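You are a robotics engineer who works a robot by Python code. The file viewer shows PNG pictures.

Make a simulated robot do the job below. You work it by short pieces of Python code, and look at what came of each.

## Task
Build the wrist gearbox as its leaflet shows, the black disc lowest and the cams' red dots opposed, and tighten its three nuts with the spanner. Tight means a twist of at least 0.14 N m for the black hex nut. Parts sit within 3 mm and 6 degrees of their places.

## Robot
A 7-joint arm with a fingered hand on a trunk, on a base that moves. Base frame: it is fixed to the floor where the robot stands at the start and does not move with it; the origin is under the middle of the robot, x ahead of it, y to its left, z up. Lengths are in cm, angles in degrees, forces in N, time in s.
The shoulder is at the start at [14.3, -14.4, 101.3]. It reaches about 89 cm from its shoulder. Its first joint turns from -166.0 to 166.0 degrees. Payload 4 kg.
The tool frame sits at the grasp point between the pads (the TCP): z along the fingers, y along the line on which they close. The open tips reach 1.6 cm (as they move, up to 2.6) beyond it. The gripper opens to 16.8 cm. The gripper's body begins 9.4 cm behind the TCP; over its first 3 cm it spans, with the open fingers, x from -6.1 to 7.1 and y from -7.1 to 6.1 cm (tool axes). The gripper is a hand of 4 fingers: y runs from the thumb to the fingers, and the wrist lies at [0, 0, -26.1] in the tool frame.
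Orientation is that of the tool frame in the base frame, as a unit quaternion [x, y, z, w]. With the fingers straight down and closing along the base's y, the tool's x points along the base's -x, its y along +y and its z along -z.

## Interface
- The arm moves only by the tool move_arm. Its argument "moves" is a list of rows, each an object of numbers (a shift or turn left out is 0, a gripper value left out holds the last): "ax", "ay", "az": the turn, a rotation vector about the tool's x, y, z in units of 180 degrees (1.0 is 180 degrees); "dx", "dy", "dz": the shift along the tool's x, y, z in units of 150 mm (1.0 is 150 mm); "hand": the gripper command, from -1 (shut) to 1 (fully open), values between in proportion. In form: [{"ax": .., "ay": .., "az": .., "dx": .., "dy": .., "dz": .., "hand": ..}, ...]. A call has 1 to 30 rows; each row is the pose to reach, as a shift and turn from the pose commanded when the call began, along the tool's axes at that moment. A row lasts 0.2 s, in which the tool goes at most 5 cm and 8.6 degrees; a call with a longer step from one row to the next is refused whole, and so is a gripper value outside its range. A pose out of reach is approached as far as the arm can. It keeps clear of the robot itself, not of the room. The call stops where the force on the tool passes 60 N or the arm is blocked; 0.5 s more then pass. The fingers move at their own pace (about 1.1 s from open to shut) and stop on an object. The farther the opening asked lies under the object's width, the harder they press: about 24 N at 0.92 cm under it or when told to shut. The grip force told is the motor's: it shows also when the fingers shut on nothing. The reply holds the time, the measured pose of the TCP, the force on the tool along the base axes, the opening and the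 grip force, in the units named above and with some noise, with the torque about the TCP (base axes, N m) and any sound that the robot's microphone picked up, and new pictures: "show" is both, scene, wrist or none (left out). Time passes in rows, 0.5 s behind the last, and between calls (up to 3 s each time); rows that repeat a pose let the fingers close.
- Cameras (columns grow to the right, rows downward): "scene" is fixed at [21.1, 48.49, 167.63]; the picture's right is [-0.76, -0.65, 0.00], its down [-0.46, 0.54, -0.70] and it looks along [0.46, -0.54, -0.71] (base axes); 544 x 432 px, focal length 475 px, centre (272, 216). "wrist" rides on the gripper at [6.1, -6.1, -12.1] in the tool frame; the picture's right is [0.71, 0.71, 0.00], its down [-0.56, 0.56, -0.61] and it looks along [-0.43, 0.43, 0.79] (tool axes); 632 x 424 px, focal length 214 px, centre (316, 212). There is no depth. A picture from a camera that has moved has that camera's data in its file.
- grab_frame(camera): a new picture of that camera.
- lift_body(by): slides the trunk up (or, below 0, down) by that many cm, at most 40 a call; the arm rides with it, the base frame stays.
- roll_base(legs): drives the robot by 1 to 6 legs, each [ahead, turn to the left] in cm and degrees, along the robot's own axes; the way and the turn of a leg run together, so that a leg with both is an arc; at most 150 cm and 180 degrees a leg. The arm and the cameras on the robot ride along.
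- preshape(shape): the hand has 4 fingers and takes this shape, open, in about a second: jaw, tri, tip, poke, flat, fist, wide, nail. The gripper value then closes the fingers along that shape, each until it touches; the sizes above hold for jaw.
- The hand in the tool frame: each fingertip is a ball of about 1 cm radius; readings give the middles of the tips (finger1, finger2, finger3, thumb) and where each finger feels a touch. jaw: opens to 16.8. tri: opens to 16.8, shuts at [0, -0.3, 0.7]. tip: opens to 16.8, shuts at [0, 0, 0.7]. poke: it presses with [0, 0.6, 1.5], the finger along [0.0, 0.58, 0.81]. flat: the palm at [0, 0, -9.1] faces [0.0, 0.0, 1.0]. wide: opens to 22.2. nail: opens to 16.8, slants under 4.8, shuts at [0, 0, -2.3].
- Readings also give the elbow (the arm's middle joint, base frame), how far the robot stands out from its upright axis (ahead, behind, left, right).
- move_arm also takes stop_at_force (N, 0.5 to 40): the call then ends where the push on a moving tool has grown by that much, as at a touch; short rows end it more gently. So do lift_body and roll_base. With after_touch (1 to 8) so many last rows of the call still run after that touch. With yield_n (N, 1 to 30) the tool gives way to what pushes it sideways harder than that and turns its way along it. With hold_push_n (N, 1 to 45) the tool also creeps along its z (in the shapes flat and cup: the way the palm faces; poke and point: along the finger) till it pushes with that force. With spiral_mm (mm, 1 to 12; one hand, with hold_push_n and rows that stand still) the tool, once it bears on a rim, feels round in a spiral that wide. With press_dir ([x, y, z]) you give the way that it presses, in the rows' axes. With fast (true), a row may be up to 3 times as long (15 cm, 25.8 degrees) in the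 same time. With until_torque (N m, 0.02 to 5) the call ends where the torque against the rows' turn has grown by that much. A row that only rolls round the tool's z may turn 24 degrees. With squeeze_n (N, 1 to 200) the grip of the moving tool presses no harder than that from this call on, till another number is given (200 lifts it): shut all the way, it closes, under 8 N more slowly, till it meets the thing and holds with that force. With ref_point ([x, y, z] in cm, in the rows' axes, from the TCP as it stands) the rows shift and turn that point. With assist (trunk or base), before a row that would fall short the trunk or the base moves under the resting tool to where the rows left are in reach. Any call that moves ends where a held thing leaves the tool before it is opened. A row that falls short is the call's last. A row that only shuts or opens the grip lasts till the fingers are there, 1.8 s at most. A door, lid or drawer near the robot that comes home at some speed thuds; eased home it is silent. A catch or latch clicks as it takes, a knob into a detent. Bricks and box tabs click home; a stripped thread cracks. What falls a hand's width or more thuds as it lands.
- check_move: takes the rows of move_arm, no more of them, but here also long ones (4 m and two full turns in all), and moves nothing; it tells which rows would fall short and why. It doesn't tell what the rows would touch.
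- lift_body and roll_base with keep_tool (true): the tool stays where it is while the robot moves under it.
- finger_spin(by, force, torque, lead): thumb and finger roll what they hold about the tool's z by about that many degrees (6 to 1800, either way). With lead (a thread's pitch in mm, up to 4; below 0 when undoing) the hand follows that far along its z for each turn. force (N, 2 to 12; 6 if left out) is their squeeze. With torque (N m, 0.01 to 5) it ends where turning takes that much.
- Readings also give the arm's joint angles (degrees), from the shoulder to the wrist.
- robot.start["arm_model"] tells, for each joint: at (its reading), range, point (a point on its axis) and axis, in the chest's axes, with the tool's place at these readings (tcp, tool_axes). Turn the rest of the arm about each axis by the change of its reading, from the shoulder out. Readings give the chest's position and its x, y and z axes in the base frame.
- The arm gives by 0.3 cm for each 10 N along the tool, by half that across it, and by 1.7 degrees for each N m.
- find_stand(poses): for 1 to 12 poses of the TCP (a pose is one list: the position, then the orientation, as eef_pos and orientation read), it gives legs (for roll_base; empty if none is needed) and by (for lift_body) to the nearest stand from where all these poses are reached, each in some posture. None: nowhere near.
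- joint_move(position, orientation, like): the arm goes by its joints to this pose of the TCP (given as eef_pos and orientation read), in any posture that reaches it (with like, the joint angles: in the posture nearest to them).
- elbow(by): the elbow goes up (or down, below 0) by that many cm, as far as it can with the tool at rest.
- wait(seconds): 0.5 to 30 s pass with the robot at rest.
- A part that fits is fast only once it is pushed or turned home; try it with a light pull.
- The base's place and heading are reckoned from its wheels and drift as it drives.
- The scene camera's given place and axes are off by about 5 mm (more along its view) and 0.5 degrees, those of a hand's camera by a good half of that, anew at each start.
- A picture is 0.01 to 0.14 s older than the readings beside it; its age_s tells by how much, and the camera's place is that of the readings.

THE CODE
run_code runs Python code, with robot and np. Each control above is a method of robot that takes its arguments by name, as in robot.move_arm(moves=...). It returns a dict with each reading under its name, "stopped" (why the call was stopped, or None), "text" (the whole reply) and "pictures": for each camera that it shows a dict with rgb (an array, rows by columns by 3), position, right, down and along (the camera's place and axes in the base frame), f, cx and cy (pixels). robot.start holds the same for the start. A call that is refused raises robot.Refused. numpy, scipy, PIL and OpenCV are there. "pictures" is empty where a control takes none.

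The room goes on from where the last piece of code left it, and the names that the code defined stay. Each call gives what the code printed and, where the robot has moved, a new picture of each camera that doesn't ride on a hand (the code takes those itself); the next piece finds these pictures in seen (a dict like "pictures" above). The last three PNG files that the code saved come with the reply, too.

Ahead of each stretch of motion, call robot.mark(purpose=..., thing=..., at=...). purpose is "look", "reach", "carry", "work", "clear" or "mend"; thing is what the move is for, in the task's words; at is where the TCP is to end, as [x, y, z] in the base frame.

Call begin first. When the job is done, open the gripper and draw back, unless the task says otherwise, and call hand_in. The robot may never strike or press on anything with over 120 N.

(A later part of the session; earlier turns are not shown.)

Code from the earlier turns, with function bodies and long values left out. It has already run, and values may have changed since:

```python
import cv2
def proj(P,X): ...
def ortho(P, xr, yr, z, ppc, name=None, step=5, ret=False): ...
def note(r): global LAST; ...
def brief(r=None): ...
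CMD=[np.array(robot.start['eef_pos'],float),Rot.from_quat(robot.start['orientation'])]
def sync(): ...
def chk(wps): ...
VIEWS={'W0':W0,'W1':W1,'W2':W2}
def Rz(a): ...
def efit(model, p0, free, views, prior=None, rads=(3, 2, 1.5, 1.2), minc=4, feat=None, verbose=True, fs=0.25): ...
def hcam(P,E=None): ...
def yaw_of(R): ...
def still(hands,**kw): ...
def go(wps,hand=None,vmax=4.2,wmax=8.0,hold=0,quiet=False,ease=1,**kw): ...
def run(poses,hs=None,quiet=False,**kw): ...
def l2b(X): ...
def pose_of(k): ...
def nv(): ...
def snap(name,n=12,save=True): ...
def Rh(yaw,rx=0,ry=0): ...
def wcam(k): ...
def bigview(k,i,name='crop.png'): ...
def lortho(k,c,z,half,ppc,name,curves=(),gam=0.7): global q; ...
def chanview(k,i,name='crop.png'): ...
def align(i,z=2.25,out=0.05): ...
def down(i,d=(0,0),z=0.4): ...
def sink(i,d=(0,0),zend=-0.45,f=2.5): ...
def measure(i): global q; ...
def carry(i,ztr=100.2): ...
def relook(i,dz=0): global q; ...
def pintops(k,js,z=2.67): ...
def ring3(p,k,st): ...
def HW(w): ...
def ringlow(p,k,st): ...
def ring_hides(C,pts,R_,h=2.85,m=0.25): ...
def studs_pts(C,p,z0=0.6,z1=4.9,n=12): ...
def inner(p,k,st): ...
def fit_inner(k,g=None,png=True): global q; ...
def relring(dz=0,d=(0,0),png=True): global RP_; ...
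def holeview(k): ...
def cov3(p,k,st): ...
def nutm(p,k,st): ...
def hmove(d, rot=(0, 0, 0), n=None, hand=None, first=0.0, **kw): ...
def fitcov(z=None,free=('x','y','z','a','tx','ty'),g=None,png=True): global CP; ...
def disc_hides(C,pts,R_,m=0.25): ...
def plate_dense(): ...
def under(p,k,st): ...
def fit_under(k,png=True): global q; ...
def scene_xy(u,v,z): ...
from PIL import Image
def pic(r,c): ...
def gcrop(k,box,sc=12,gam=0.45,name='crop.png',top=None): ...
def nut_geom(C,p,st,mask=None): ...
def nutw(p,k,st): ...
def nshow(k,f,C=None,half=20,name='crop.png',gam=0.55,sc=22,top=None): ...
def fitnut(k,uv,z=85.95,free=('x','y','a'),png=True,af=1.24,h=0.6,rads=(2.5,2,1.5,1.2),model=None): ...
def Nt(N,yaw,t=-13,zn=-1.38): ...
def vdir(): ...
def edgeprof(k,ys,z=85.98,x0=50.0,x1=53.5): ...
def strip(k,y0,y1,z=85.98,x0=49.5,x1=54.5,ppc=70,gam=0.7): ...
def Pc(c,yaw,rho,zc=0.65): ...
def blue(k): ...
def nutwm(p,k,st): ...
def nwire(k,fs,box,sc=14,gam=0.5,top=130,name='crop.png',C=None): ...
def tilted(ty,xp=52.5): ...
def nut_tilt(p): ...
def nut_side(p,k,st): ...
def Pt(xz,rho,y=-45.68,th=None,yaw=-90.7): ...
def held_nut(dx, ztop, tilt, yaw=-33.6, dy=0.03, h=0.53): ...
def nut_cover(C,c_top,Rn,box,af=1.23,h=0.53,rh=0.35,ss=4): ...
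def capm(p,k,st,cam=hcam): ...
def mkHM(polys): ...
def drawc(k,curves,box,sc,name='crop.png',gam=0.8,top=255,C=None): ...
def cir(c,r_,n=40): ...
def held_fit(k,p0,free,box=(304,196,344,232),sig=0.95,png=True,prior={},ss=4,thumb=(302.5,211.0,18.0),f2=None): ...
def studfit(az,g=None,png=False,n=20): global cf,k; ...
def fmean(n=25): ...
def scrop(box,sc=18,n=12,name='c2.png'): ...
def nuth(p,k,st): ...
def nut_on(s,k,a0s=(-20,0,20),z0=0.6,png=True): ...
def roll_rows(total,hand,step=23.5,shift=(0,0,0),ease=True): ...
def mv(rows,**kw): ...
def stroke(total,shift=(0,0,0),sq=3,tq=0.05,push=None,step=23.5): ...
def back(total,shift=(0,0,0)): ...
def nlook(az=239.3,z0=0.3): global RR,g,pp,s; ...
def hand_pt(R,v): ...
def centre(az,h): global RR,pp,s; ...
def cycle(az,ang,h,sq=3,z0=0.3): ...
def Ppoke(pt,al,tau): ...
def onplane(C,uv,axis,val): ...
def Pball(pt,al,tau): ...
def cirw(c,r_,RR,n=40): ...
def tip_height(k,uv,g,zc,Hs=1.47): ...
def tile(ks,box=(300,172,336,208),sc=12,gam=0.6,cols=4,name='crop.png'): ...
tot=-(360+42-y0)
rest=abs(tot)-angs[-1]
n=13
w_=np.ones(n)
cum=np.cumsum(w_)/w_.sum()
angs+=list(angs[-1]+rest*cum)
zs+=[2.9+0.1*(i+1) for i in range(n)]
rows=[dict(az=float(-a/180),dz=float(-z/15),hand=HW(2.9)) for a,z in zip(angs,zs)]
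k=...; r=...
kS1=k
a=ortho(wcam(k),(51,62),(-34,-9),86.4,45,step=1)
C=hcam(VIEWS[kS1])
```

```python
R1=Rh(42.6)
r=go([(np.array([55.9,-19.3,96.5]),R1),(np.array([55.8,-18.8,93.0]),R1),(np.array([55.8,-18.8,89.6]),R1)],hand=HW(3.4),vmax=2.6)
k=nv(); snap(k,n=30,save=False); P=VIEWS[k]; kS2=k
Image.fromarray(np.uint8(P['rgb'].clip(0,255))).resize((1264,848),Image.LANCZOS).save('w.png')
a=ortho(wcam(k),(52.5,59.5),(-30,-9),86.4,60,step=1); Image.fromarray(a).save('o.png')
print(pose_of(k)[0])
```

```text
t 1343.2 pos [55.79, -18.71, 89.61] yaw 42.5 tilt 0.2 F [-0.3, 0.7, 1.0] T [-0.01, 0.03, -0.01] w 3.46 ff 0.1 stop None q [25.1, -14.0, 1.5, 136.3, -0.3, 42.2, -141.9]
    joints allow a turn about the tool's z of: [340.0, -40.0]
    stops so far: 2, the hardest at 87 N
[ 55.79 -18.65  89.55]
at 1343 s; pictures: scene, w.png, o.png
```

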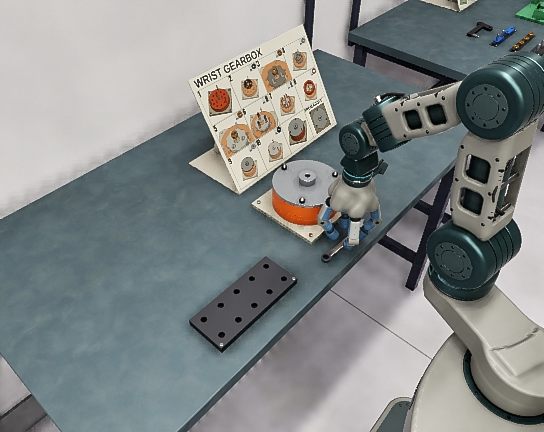

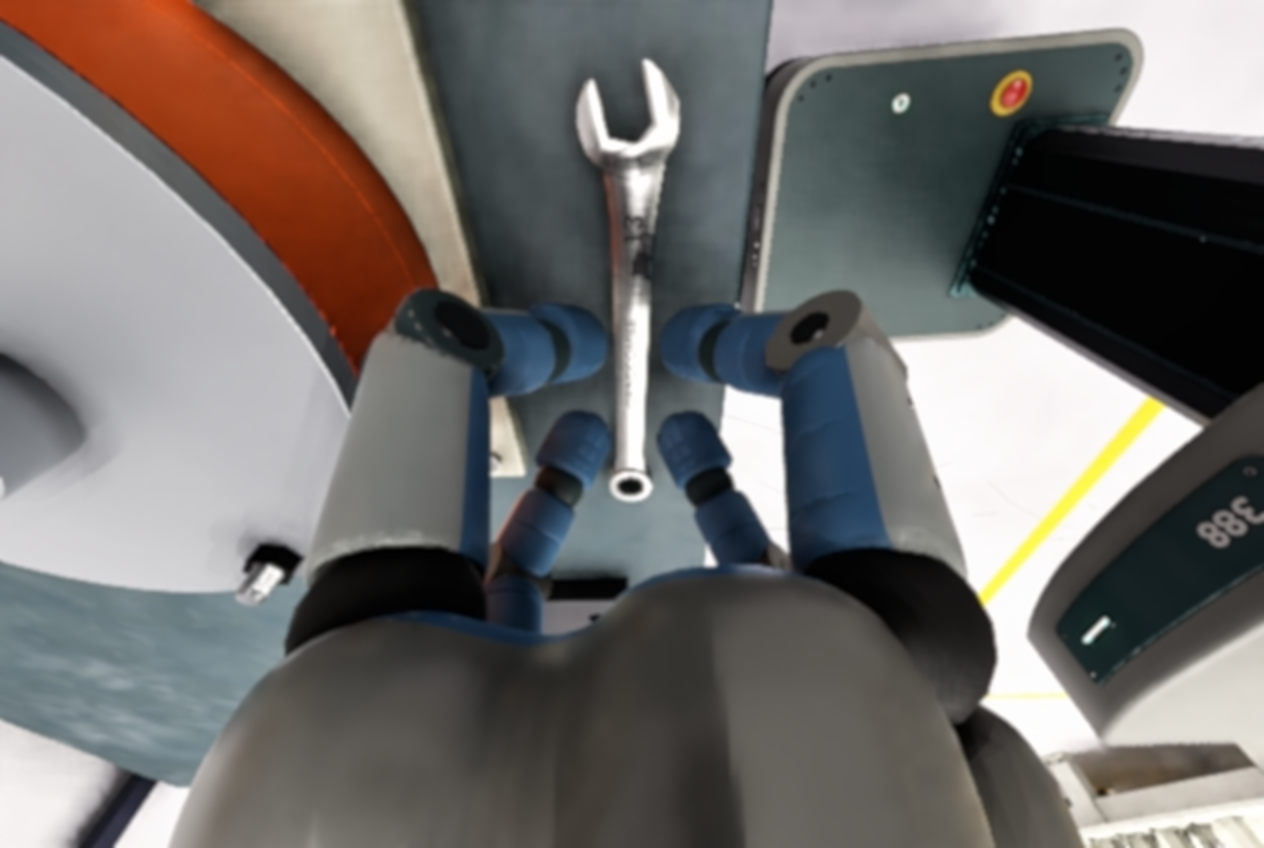

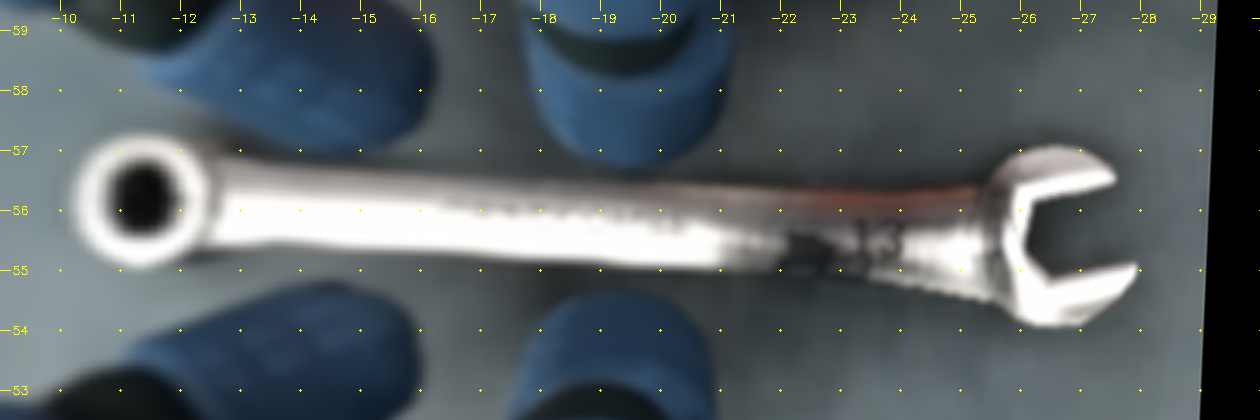

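```python
p=np.array([55.86,-18.85,0])
poses=[(p+[0,0,z],R1) for z in (89.1,88.5,88.15,87.95,87.8,87.68,87.58,87.5)]
r=run(poses,hs=[HW(3.0)]*len(poses),stop_at_force=2.0)
r=still([None]*4)
k=nv(); snap(k,n=30,save=False); P=VIEWS[k]; kS3=k
gcrop(k,(250,0,390,290),4,0.8)
print(pose_of(k)[0],CMD[0])
```

```text
t 1345.3 pos [55.8, -18.84, 87.86] yaw 42.5 tilt 0.1 F [0.3, -0.3, 1.4] T [-0.04, -0.02, -0.03] w 2.88 ff 0.2 stop stopped in row 8: the force on the tool changed by as much as was asked; the commanded pose now lies on the row's line, as far along as the tool got q [25.3, -14.0, 4.6, 137.1, -0.2, 38.1, -142.0]
    touch: [-, -, -, [0.23, -2.46, 1.78]]
    joints allow a turn about the tool's z of: [340.0, -40.0]
    stops so far: 2, the hardest at 87 N
    stopped in row 8: the force on the tool changed by as much as was asked; the commanded pose now lies on the row's line, as far along as the tool got
   tips [[2.41, -0.05, 0.77], [0.0, 2.53, 0.66], [-2.52, 0.0, 0.69], [0.0, -2.39, 0.69]]
t 1346.3 pos [55.79, -18.84, 87.85] yaw 42.5 tilt 0.1 F [1.1, 0.2, -0.2] T [-0.04, -0.02, 0.03] w 2.99 ff 0.0 stop None q [25.3, -14.0, 4.7, 137.1, -0.2, 38.1, -142.0]
    mean force: [-0.19, -0.12, 0.58]
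    touch: [-, -, -, [0.33, -2.58, 1.85]]
    joints allow a turn about the tool's z of: [340.0, -40.0]
    stops so far: 2, the hardest at 87 N
[ 55.84 -18.82  87.76] [ 55.8  -18.84  87.86]
at 1346 s; pictures: scene, crop.png
```

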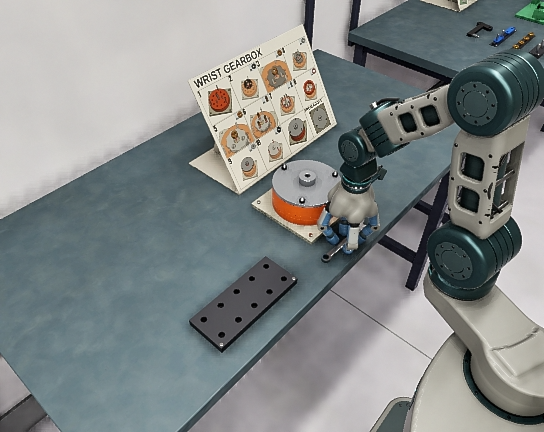

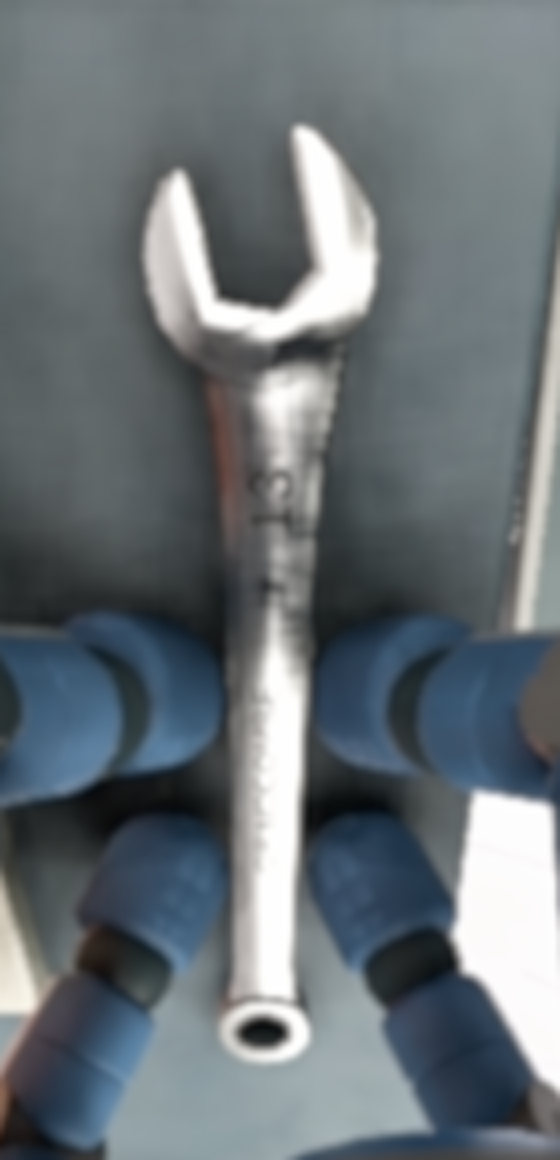

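```python
r=mv([dict(dz=0.12/15,hand=HW(2.9)),dict(dz=0.12/15,hand=-1),dict(dz=0.12/15,hand=-1),dict(dz=0.12/15,hand=-1),dict(dz=0.12/15,hand=-1)],squeeze_n=3); brief(r); print(r['fingertips']); CMD[0]=CMD[0]-[0,0,0.12]
k=nv(); snap(k,n=30,save=False); P=VIEWS[k]; kS4=k
gcrop(k,(250,0,390,290),4,0.8)
print(pose_of(k)[0],CMD[0])
```

```text
t 1347.8 pos [55.83, -18.98, 87.95] yaw 42.3 tilt 0.1 F [-1.9, -1.4, 7.5] T [-0.06, 0.09, 0.04] w 1.51 ff 2.3 stop None q [25.3, -14.0, 4.5, 137.0, 0.0, 38.4, -142.0]
    mean force: [-0.82, -1.04, 4.8]
    touch: [[1.17, -0.13, 1.72], -, [-1.63, 0.33, 1.36], [0.48, -1.69, 1.62]]
    joints allow a turn about the tool's z of: [340.0, -40.0]
    stops so far: 2, the hardest at 87 N
[[1.27, 0.01, 0.75], [0.05, 1.82, 0.63], [-1.93, -0.03, 0.7], [0.03, -1.75, 0.63]]
[ 55.82 -18.92  87.92] [ 55.8  -18.84  87.74]
at 1348 s; pictures: scene, crop.png
```

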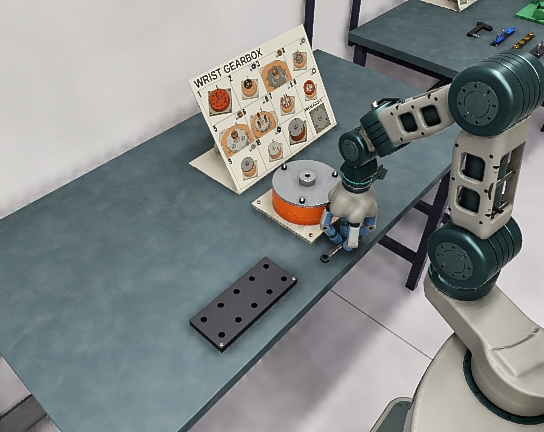

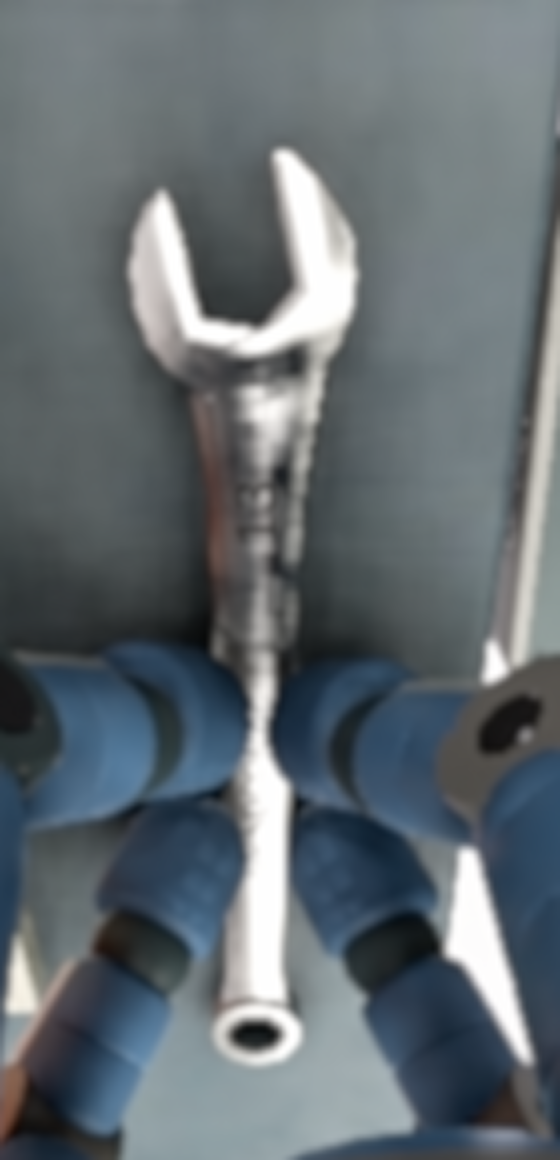

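```python
p=np.array([55.9,-18.88,88.06])
poses=[(CMD[0]*0.5+p*0.5,R1),(p,R1),(p,R1),(p,R1),(p,R1),(p,R1)]
r=run(poses[:3],hs=[HW(2.7)]*3,squeeze_n=200)
r=mv([dict(hand=-1)]*4,squeeze_n=3.5); brief(r); print(r['fingertips'])
k=nv(); snap(k,n=30,save=False); P=VIEWS[k]
gcrop(k,(250,0,390,290),4,0.8)
print(pose_of(k)[0],CMD[0])
```

```text
t 1348.7 pos [55.9, -18.91, 87.95] yaw 42.5 tilt 0.3 F [0.8, -0.6, 0.7] T [-0.02, 0.03, 0.0] w 2.74 ff 0.0 stop None q [25.4, -14.0, 4.4, 136.7, -0.2, 38.8, -142.1]
    joints allow a turn about the tool's z of: [340.0, -40.0]
    stops so far: 2, the hardest at 87 N
   tips [[2.25, 0.04, 0.62], [-0.02, 2.27, 0.61], [-2.28, 0.03, 0.66], [0.01, -2.37, 0.67]]
t 1350.3 pos [55.88, -18.92, 87.93] yaw 42.5 tilt 0.3 F [-0.5, 0.1, 0.2] T [-0.02, 0.02, 0.01] w 0.81 ff 2.9 stop None q [25.3, -14.0, 4.4, 136.7, -0.2, 38.7, -142.1]
    mean force: [0.21, -0.01, 0.2]
    touch: [[1.62, -0.47, 1.72], [-0.48, 1.57, 1.7], [-1.21, 0.46, 1.63], [0.5, -1.37, 1.74]]
    joints allow a turn about the tool's z of: [340.0, -40.0]
    stops so far: 2, the hardest at 87 N
[[1.6, -0.08, 0.71], [0.04, 1.46, 0.66], [-1.28, 0.03, 0.71], [-0.05, -1.29, 0.74]]
[ 55.9  -18.84  87.92] [ 55.9  -18.88  88.06]
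at 1350 s; pictures: scene, crop.png
```

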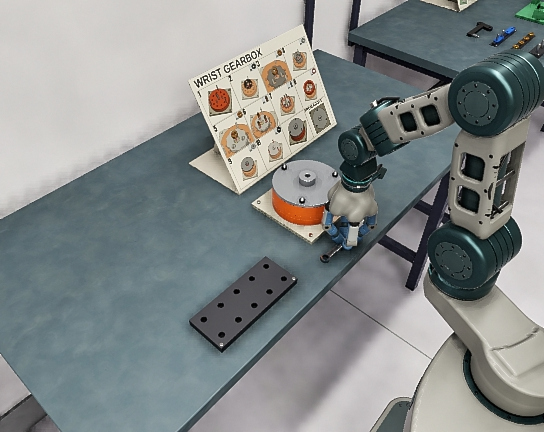

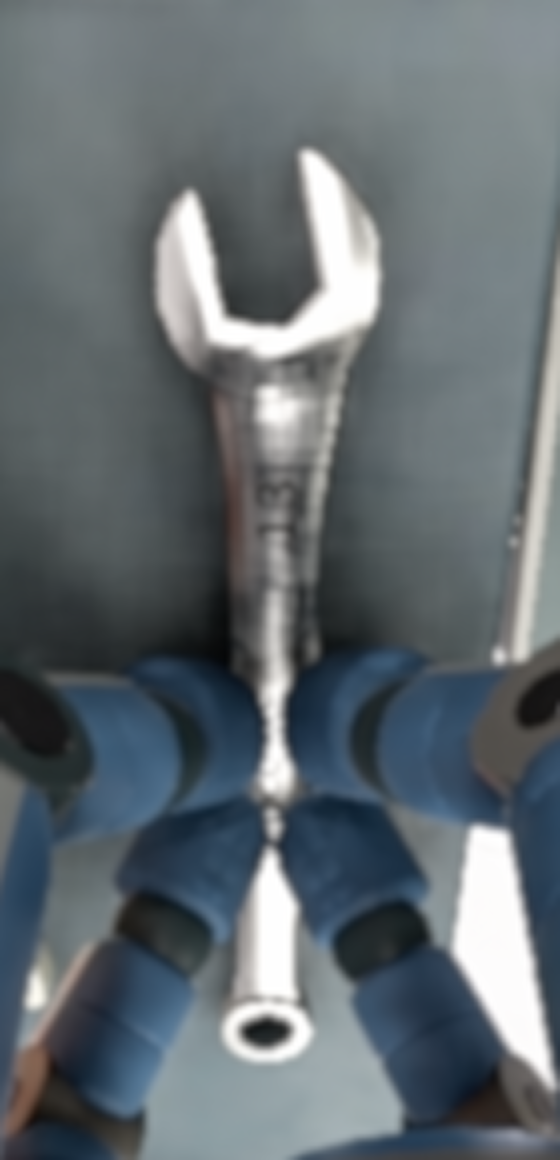

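```python
kS5=k
robot.mark(purpose='carry', thing='spanner', at=[66.0,-8.0,97.5])
p=CMD[0].copy()
r=run([(p+[0,0,z],R1) for z in (0.15,0.45,0.8,1.0,1.0,1.0,1.0)])
k=nv(); snap(k,n=30,save=False); P=VIEWS[k]; kS6=k
tile([kS5,kS6],box=(270,20,370,280),sc=4,gam=0.8,cols=2)
print(pose_of(k)[0],CMD[0])
```

```text
t 1351.8 pos [55.9, -18.93, 88.99] yaw 42.5 tilt 0.3 F [-0.2, 0.3, -0.2] T [0.02, 0.03, 0.0] w 0.81 ff 4.0 stop None q [25.4, -14.1, 2.8, 136.2, -0.3, 40.9, -142.1]
    mean force: [-0.07, 0.44, -0.68]
    touch: [[1.56, -0.48, 1.72], [-0.48, 1.54, 1.7], [-1.2, 0.35, 1.49], [0.47, -1.37, 1.64]]
    joints allow a turn about the tool's z of: [340.0, -40.0]
    stops so far: 2, the hardest at 87 N
   tips [[1.6, -0.08, 0.71], [0.04, 1.46, 0.66], [-1.28, 0.03, 0.71], [-0.05, -1.29, 0.74]]
[ 55.96 -18.88  88.95] [ 55.9  -18.88  89.06]
at 1352 s; pictures: scene, crop.png
```

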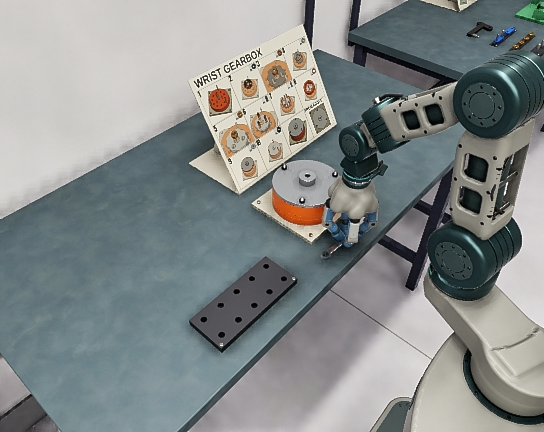

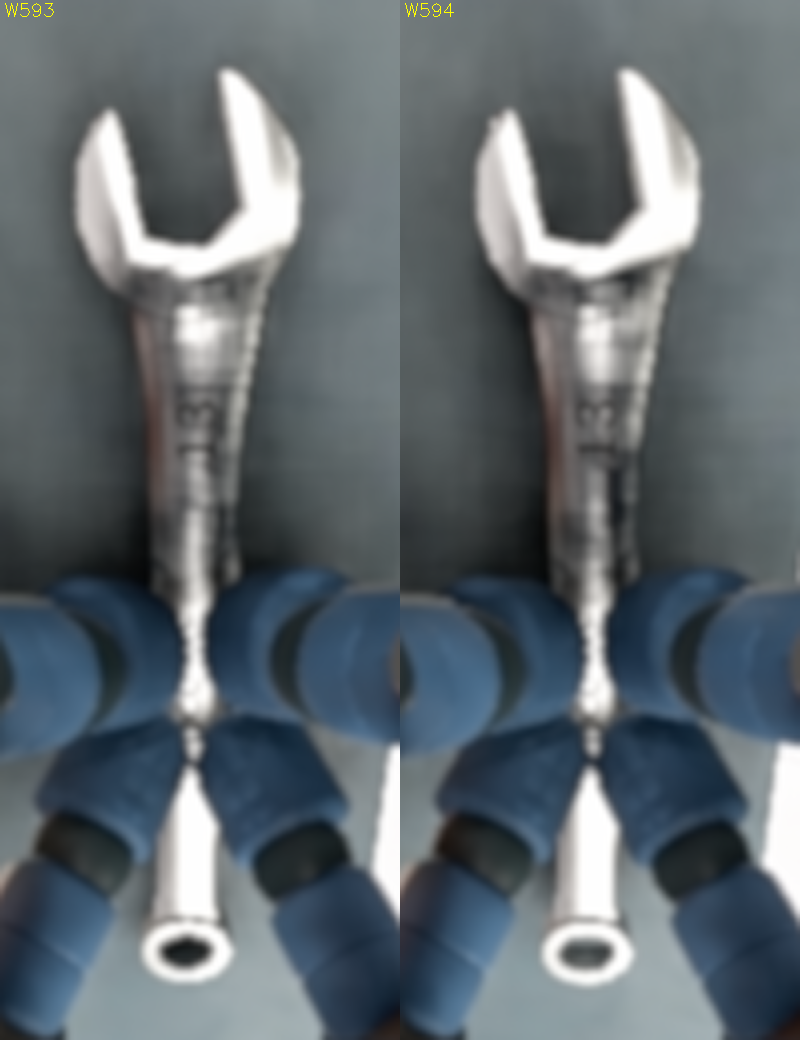

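```python
r=mv([dict(hand=-1)]*4,squeeze_n=6.5); brief(r); print(r['fingertips'])
k=nv(); snap(k,n=30,save=False); P=VIEWS[k]; kS7=k
tile([kS6,kS7],box=(270,20,370,280),sc=4,gam=0.8,cols=2)
def shift_of(k1,k2,box):
    a=VIEWS[k1]['rgb'][box[1]:box[3],box[0]:box[2]].astype(np.float32).mean(2); b=VIEWS[k2]['rgb'][box[1]:box[3],box[0]:box[2]].astype(np.float32).mean(2)
    W=np.eye(2,3,dtype=np.float32)
    try: cc,W=cv2.findTransformECC(a,b,W,cv2.MOTION_TRANSLATION,(3,100,1e-5),None,1)
    except Exception as e: return None
    return np.round(W[:,2],2),round(cc,3)
JB=(280,28,356,100); RB=(300,244,334,270)
for a_,b_ in ((kS5,kS6),(kS6,kS7)): print(shift_of(a_,b_,JB),shift_of(a_,b_,RB))
```

```text
t 1352.7 pos [55.89, -18.92, 88.98] yaw 42.5 tilt 0.3 F [0.4, 0.0, -0.7] T [-0.02, 0.01, 0.0] w 0.86 ff 6.0 stop None q [25.4, -14.1, 2.8, 136.2, -0.3, 40.9, -142.1]
    mean force: [0.21, 0.19, -0.7]
    touch: [[1.73, -0.56, 1.75], [-0.5, 1.49, 1.56], [-1.16, 0.39, 1.47], [0.44, -1.3, 1.63]]
    joints allow a turn about the tool's z of: [340.0, -40.0]
    stops so far: 2, the hardest at 87 N
[[1.6, -0.08, 0.71], [0.04, 1.46, 0.66], [-1.34, 0.0, 0.56], [-0.05, -1.29, 0.74]]
(array([-0.07, -0.19], dtype=float32), 0.99) (array([0.12, 0.45], dtype=float32), 0.937)
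(array([-0.15,  0.13], dtype=float32), 0.976) (array([0.21, 0.72], dtype=float32), 0.968)
at 1353 s; pictures: scene, crop.png
```

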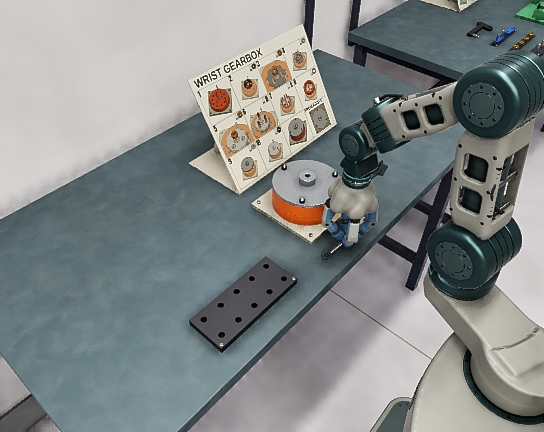

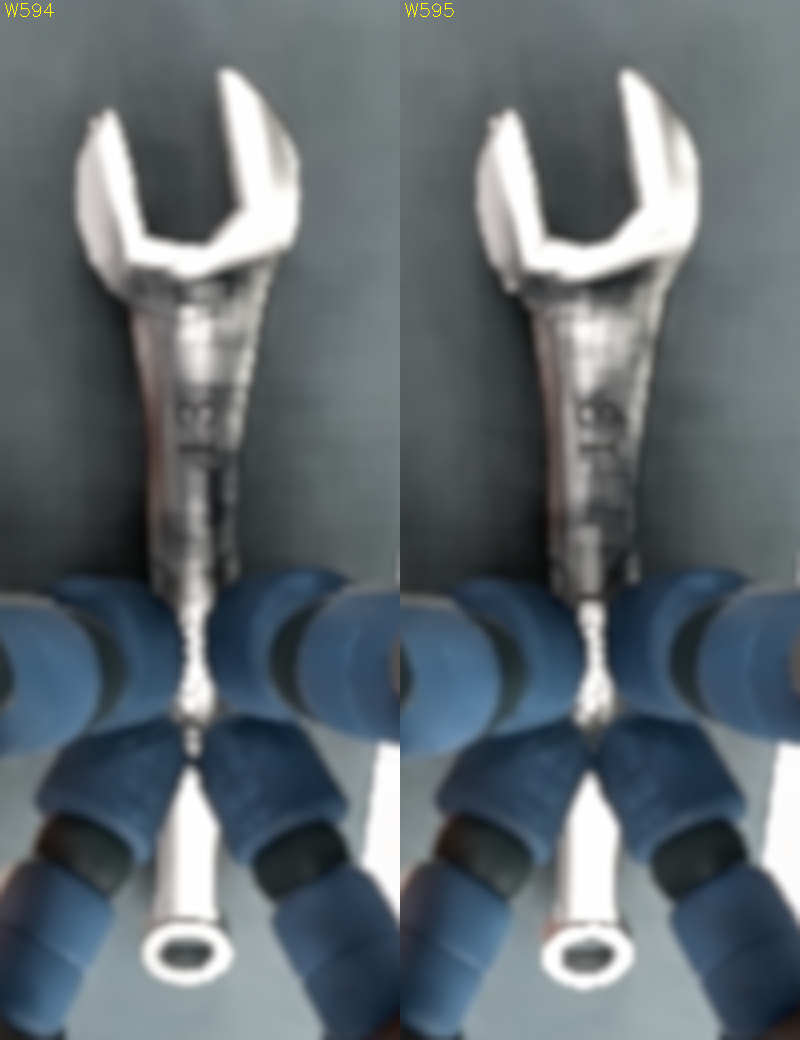

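```python
AX=np.array([-1,-1,0])/2**.5   # hand frame: from TCP toward the jaw
LT=np.array([1,-1,0])/2**.5    # to the left of AX (seen from above)
def sortho(k,z,ar=(5.5,10.3),lr=(-2.6,2.6),ppc=160,name='o.png',curves=(),gam=1.0,ret=False):
    C=hcam(VIEWS[k]); a=np.arange(ar[1],ar[0],-1/ppc); l=np.arange(lr[1],lr[0],-1/ppc)
    Lg,Ag=np.meshgrid(l,a); X=Ag[...,None]*AX+Lg[...,None]*LT+np.array([0,0,z])
    uv=proj(C,X).astype(np.float32)
    im=cv2.remap(np.asarray(VIEWS[k]['rgb']).astype(np.float32),uv[...,0],uv[...,1],cv2.INTER_CUBIC).clip(0,255)
    if ret: return im,a,l
    im=np.ascontiguousarray(((im/255)**gam*255).astype(np.uint8))
    for x in np.arange(np.ceil(ar[0]*2)/2,ar[1],0.5):
        r_=int(round((ar[1]-x)*ppc)); cv2.putText(im,'%g'%x,(2,r_+4),cv2.FONT_HERSHEY_SIMPLEX,0.4,(255,255,0),1)
        for y in np.arange(np.ceil(lr[0]*2)/2,lr[1],0.5): cv2.circle(im,(int(round((lr[1]-y)*ppc)),r_),1,(255,255,0),-1)
    for y in np.arange(np.ceil(lr[0]*2)/2,lr[1],0.5): cv2.putText(im,'%g'%y,(int(round((lr[1]-y)*ppc))-10,12),cv2.FONT_HERSHEY_SIMPLEX,0.4,(255,255,0),1)
    for pts,col in curves:
        pts=np.asarray(pts,float); d=pts-C['position']; q=C['position']+d*((z-C['position'][2])/d[:,2])[:,None]
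        for p_ in q: cv2.circle(im,(int(round((lr[1]-p_@LT)*ppc)),int(round((ar[1]-p_@AX)*ppc))),1,col,-1)
    if name: Image.fromarray(im).save(name)
    return im
sortho(kS7,-1.55);
```

```text
at 1353 s; pictures: o.png
```

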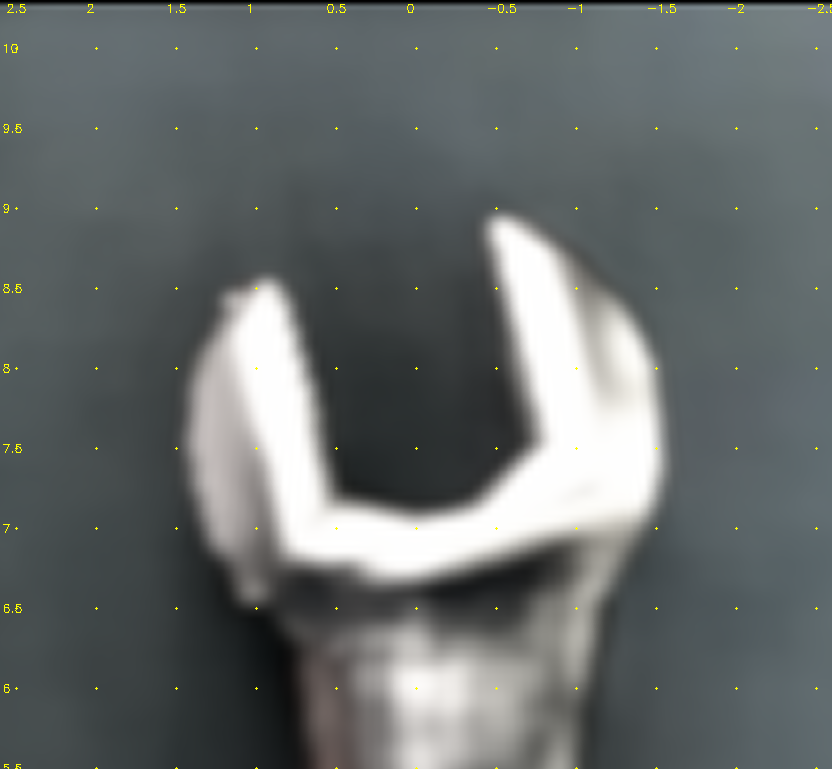

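```python
def jaw_frame(p):
    t=np.radians(p['ang']); u=np.cos(t)*AX+np.sin(t)*LT; v=-np.sin(t)*AX+np.cos(t)*LT
    return p['a']*AX+p['l']*LT+np.array([0,0,p['z']]),u,v
def jawm(p,k,st):
    C=hcam(VIEWS[k]); c,u,v=jaw_frame(p); P_=[];T_=[]
    for sg,s1 in ((1,0.55),(-1,0.7)):
        ss=np.arange(-0.35,s1,0.05); P_.append(c+sg*p['gap']/2*v+ss[:,None]*u); T_.append(np.tile(u,(len(ss),1)))
    ss=np.arange(-0.15,0.16,0.05); P_.append(c-0.75*u+ss[:,None]*v); T_.append(np.tile(v,(len(ss),1)))
    pts=np.vstack(P_); return C,pts,np.vstack(T_),np.ones(len(pts),bool),st
JAW0=efit(jawm,dict(a=7.85,l=0.0,z=-1.55,ang=13,gap=1.33),('a','l','ang','gap'),[kS7],rads=(3,2,1.5),minc=6)
for kk in (kS3,kS5,kS6): efit(jawm,dict(a=7.85,l=0.0,z=-1.45 if kk!=kS3 else -1.3,ang=13,gap=1.33),('a','l','ang','gap'),[kk],rads=(4,3,2,1.5),minc=6)
r=robot.grab_frame(camera='wrist'); print([kk for kk in r.keys()])
```

```text
a=7.833(0.006) l=-0.019(0.004) ang=13.009(0.581) gap=1.333(0.006) | n [46] rms 0.16
a=7.687(0.006) l=-0.002(0.004) ang=14.095(0.752) gap=1.356(0.006) | n [38] rms 0.13
a=7.818(0.008) l=-0.020(0.004) ang=12.992(0.576) gap=1.345(0.006) | n [46] rms 0.20
a=7.828(0.008) l=-0.017(0.004) ang=13.174(0.588) gap=1.335(0.006) | n [46] rms 0.20
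['stopped', 'text', 'taken', 'pictures']
at 1353 s; pictures: none, as the robot has not moved
```

```python
JAW={n_:JAW0[n_] for n_ in ('a','l','z','ang','gap')}
ZB=-2.07  # jaw's underside in the hand frame
def jaw_pose(J,dirn,zb):
    # J: xy of the jaw's seat, dirn: world direction in which the jaw opens, zb: height of its underside
    yaw=dirn-225-JAW['ang']; R=Rh(yaw); c,u,v=jaw_frame(JAW); off=Rz(yaw)@c
    return np.array([J[0]-off[0],J[1]-off[1],zb-ZB]),R
def ud(a): return np.array([np.cos(np.radians(a)),np.sin(np.radians(a))])
COV=np.array([70.55,-22.55]); ZC=93.57
NUT={n_:COV+7.17*ud(az) for n_,az in (('A',-0.2),('B',119.3),('C',239.3))}
dB=295.0
ph,RB_=jaw_pose(NUT['B']-1.7*ud(dB),dB,ZC+1.75); print(ph,yaw_of(RB_))
p=CMD[0].copy()
wps=[(p+[-0.1,0.8,3.0],R1),(np.array([56.3,-14.5,96.0]),Rh(45)),(np.array([59.5,-10.5,98.2]),Rh(50)),(ph+[-0.6,-0.3,0.5],Rh(56)),(ph,RB_)]
chk(wps+[(ph-[0,0,1.7],RB_)])
```

```text
[64.71 -7.09 97.39] 56.99108939205136
every row is in reach
fingertips at the last pose, as now bent (base frame): [[63.9, -8.4, 95.0], [63.5, -6.2, 95.0], [65.5, -6.0, 95.1], [65.8, -7.8, 95.0]]
at 1353 s; pictures: scene
```

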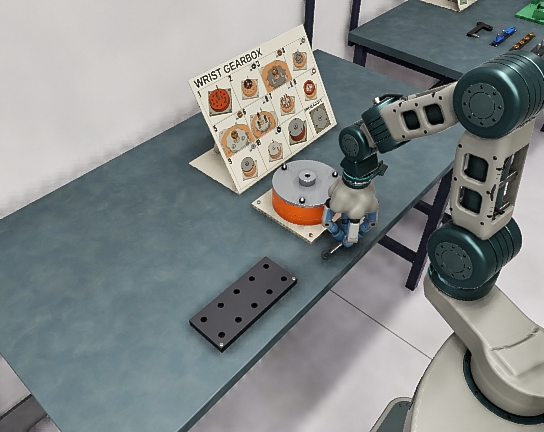

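```python
robot.mark(purpose='carry', thing='spanner', at=[65.4,-8.6,95.7])
r=go(wps,vmax=2.6,ease=2)
k=nv(); snap(k,n=30,save=False); P=VIEWS[k]
Image.fromarray(np.uint8(P['rgb'].clip(0,255))).resize((1264,848),Image.LANCZOS).save('w.png')
sortho(k,ZC+0.55-pose_of(k)[0][2],ar=(6.0,10.8));
print(shift_of(kS7,k,RB))
```

```text
t 1355.1 pos [64.79, -7.19, 97.42] yaw 57.0 tilt 0.3 F [0.3, 0.2, -0.4] T [0.02, -0.02, -0.02] w 0.86 ff 6.6 stop None q [13.0, -18.1, 7.9, 110.2, -0.1, 62.2, -140.0]
    touch: [[1.59, -0.46, 1.67], [-0.47, 1.36, 1.66], [-1.13, 0.37, 1.38], [0.32, -1.15, 1.46]]
    joints allow a turn about the tool's z of: [330.0, -40.0]
    stops so far: 2, the hardest at 87 N
(array([-0.14,  0.11], dtype=float32), 0.926)
at 1355 s; pictures: scene, w.png, o.png
```

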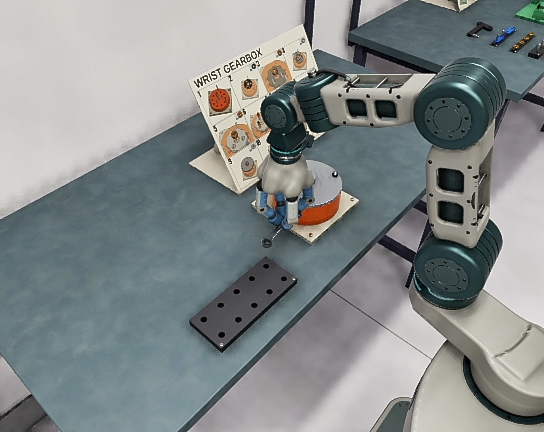

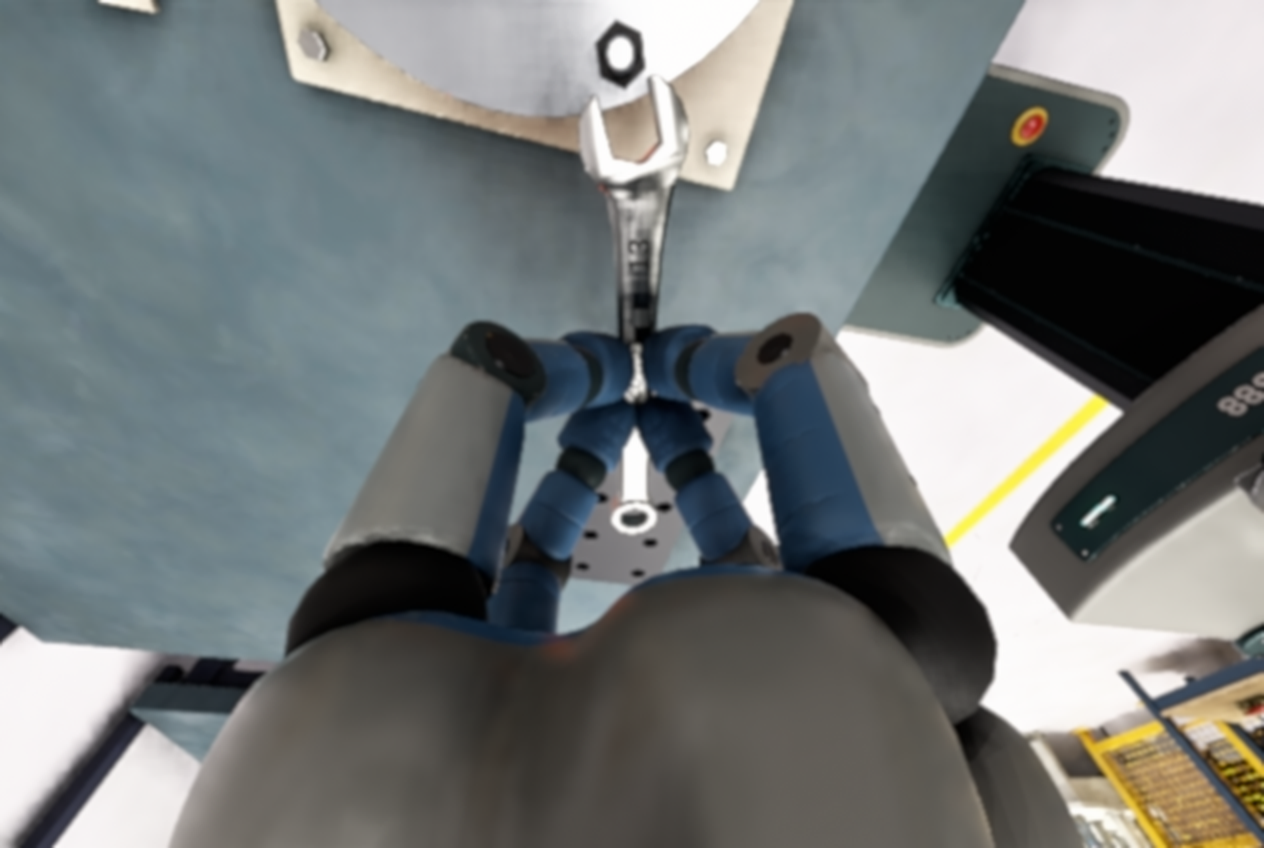

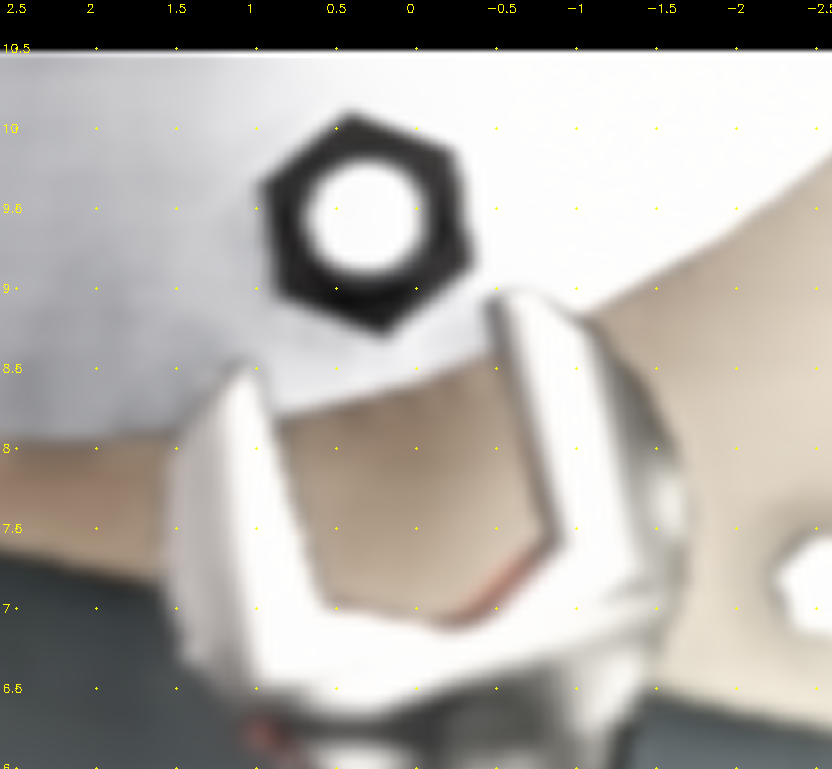

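```python
ZB=-2.0; ZC=93.6
def hexm(p,k,st):
    C=hcam(VIEWS[k]); c=p['a']*AX+p['l']*LT+np.array([0,0,p['z']]); P_=[];T_=[];ok=[]
    for j in range(6):
        t=np.radians(p['ang']+30+60*j); n_=np.cos(t)*AX+np.sin(t)*LT; tn=-np.sin(t)*AX+np.cos(t)*LT
        ss=np.linspace(-0.24,0.24,9); P_.append(c+n_*p['af']/2+ss[:,None]*tn); T_.append(np.tile(tn,(9,1))); ok+=[j in p.get('faces',range(6))]*9
    return C,np.vstack(P_),np.vstack(T_),np.array(ok),st
def nutfit(k,a,l,ang,faces=range(6),free=('a','l','ang','af'),af=1.24,show=True):
    pp,RR=pose_of(k); z=ZC+0.35-pp[2]
    f=efit(hexm,dict(a=a,l=l,z=z,ang=ang,af=af,faces=faces),free,[k],rads=(4,3,2,1.5),minc=6)
    c,u,v=jaw_frame(JAW); n_=f['a']*AX+f['l']*LT+np.array([0,0,z]); w=pp+RR@n_
    f['along']=(n_-c)@u; f['side']=(n_-c)@v; f['dang']=(f['ang']-JAW['ang']+30)%60-30; f['w']=w; f['yaw']=float(np.degrees(np.arctan2(RR[1,0],RR[0,0])))
    f['vw']=f['yaw']+225+f['ang']
    print('nut from jaw: along %.3f side %.3f angle %.1f | world'%(f['along'],f['side'],f['dang']),np.round(w[:2],2),'vertex %.1f'%(f['vw']%360),'tcp',np.round(pp,2))
    if show: sortho(k,z,ar=(6.0,10.8),curves=[(hexm(f,k,None)[1],(255,0,0)),(jawm(JAW,k,None)[1],(0,255,0))])
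    return f
def jawfit(k,free=('a','l','ang','gap')):
    return efit(jawm,dict(JAW),free,[k],rads=(2,1.5,1.2),minc=6)
j=jawfit(k)
f=nutfit(k,9.4,0.3,8)
```

```text
a=7.787(0.007) l=-0.038(0.003) ang=14.118(0.531) gap=1.439(0.005) | n [46] rms 0.14
a=9.408(0.003) l=0.312(0.003) ang=8.794(0.752) af=1.248(0.004) | n [54] rms 0.08
nut from jaw: along 1.609 side -0.031 angle -4.2 | world [ 67.02 -16.24] vertex 290.8 tcp [64.77 -7.1  97.38]
at 1355 s; pictures: o.png
```

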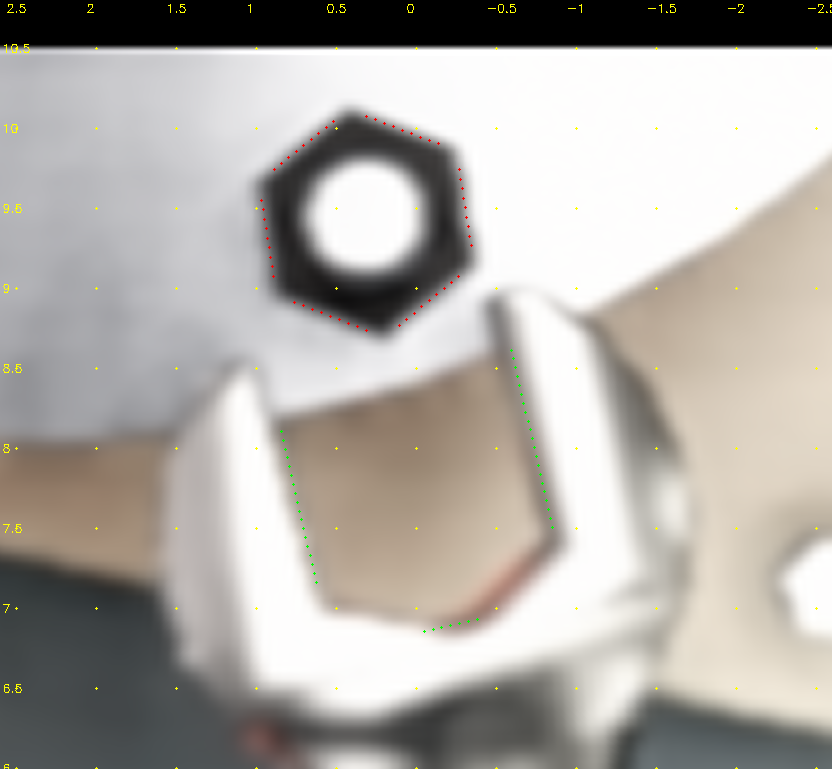

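```python
JAW.update(ang=13.5,l=-0.02)
def aim(f,along,side=0.0,z=None,dang=None):
    # new commanded pose so that the nut lies 'along' ahead of the jaw's seat with its flats parallel to the jaw's
    y0=yaw_of(CMD[1]); d=f['dang'] if dang is None else dang
    n_=f['a']*AX+f['l']*LT; w=CMD[0]+Rz(y0)@n_
    c,u,v=jaw_frame(JAW); t=c+along*u+side*v; t[2]=0
    p=w-Rz(y0+d)@t; p[2]=CMD[0][2] if z is None else z
    return p,Rh(y0+d)
f=nutfit(k,9.4,0.3,8,show=False)
p1,R_=aim(f,1.52,z=95.72); p0=CMD[0].copy(); y0=yaw_of(CMD[1]); y1=yaw_of(R_); print(p1,y1)
poses=[(np.r_[p0[:2]+(p1-p0)[:2]*a_,p0[2]+(p1[2]-p0[2])*b_],Rh(y0+(y1-y0)*a_)) for a_,b_ in ((0.3,0.15),(0.7,0.45),(1,0.72),(1,0.9),(1,1),(1,1),(1,1),(1,1))]
r=run(poses,stop_at_force=2.0)
k=nv(); snap(k,n=30,save=False)
j=jawfit(k); f=nutfit(k,9.3,0.35,13); print(shift_of(kS7,k,RB))
```

```text
a=9.408(0.003) l=0.312(0.003) ang=8.794(0.752) af=1.248(0.004) | n [54] rms 0.08
nut from jaw: along 1.609 side -0.044 angle -4.7 | world [ 67.02 -16.24] vertex 290.8 tcp [64.77 -7.1  97.38]
[65.46 -7.03 95.72] 52.28491755494015
t 1357.0 pos [65.46, -6.97, 95.65] yaw 52.5 tilt 0.1 F [0.2, 0.2, 0.0] T [-0.05, -0.01, 0.02] w 0.87 ff 6.4 stop None q [12.4, -17.2, 10.5, 110.7, -0.2, 58.8, -135.9]
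    mean force: [-0.22, -0.08, 0.76]
    touch: [[1.59, -0.43, 1.68], [-0.57, 1.4, 1.57], [-1.2, 0.42, 1.42], [0.38, -1.15, 1.45]]
    joints allow a turn about the tool's z of: [330.0, -40.0]
    stops so far: 2, the hardest at 87 N
   tips [[1.52, -0.05, 0.59], [0.04, 1.46, 0.66], [-1.14, 0.01, 0.59], [0.11, -1.29, 0.6]]
a=7.768(0.007) l=-0.045(0.003) ang=14.630(0.517) gap=1.448(0.005) | n [45] rms 0.11
a=9.368(0.002) l=0.275(0.003) ang=13.719(0.678) af=1.258(0.004) | n [54] rms 0.10
nut from jaw: along 1.561 side -0.072 angle 0.2 | world [ 67.03 -16.17] vertex 291.1 tcp [65.55 -6.92 95.62]
(array([-0.15, -0.71], dtype=float32), 0.974)
at 1357 s; pictures: scene, o.png
```

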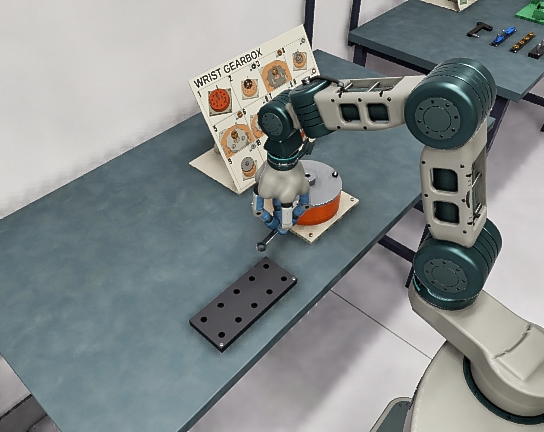

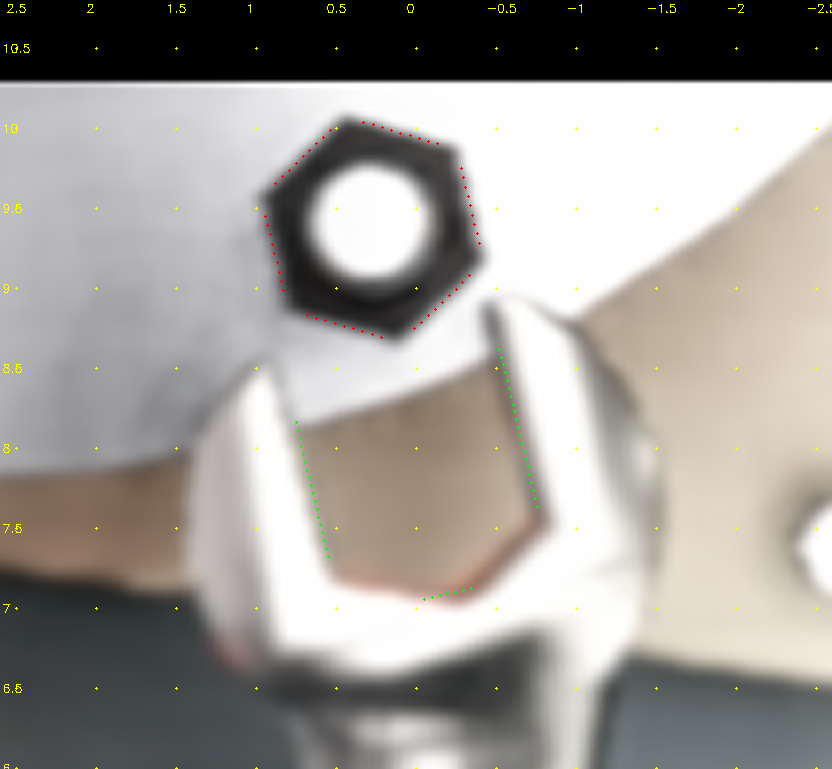

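```python
robot.mark(purpose='work', thing='black hex nut', at=[66.0,-8.5,95.9])
ZW=95.94
poses=[aim(f,al,z=ZW,dang=0) for al in (1.52,1.42,1.25,1.05,0.8,0.5,0.25,0.08,0.08,0.08,0.08)]
r=run(poses,stop_at_force=2.5)
k=nv(); snap(k,n=30,save=False)
print(shift_of(kS7,k,RB)); sortho(k,-1.6,ar=(6.0,10.8),curves=[(jawm(JAW,k,None)[1],(0,255,0))]);
```

```text
t 1358.5 pos [65.55, -7.31, 95.86] yaw 52.5 tilt 0.3 F [-0.3, 0.1, -0.1] T [-0.01, 0.01, -0.07] w 0.87 ff 6.4 stop stopped in row 5: the force on the tool changed by as much as was asked; the commanded pose now lies on the row's line, as far along as the tool got q [12.7, -17.1, 10.2, 110.4, -0.5, 59.2, -136.0]
    touch: [[1.63, -0.54, 1.68], [-0.41, 1.36, 1.52], [-1.18, 0.39, 1.34], [0.43, -1.28, 1.54]]
    joints allow a turn about the tool's z of: [330.0, -40.0]
    stops so far: 2, the hardest at 87 N
    stopped in row 5: the force on the tool changed by as much as was asked; the commanded pose now lies on the row's line, as far along as the tool got
   tips [[1.52, -0.05, 0.59], [-0.02, 1.37, 0.69], [-1.14, 0.01, 0.59], [0.11, -1.29, 0.6]]
(array([-0.47, -0.74], dtype=float32), 0.96)
at 1358 s; pictures: scene, o.png
```

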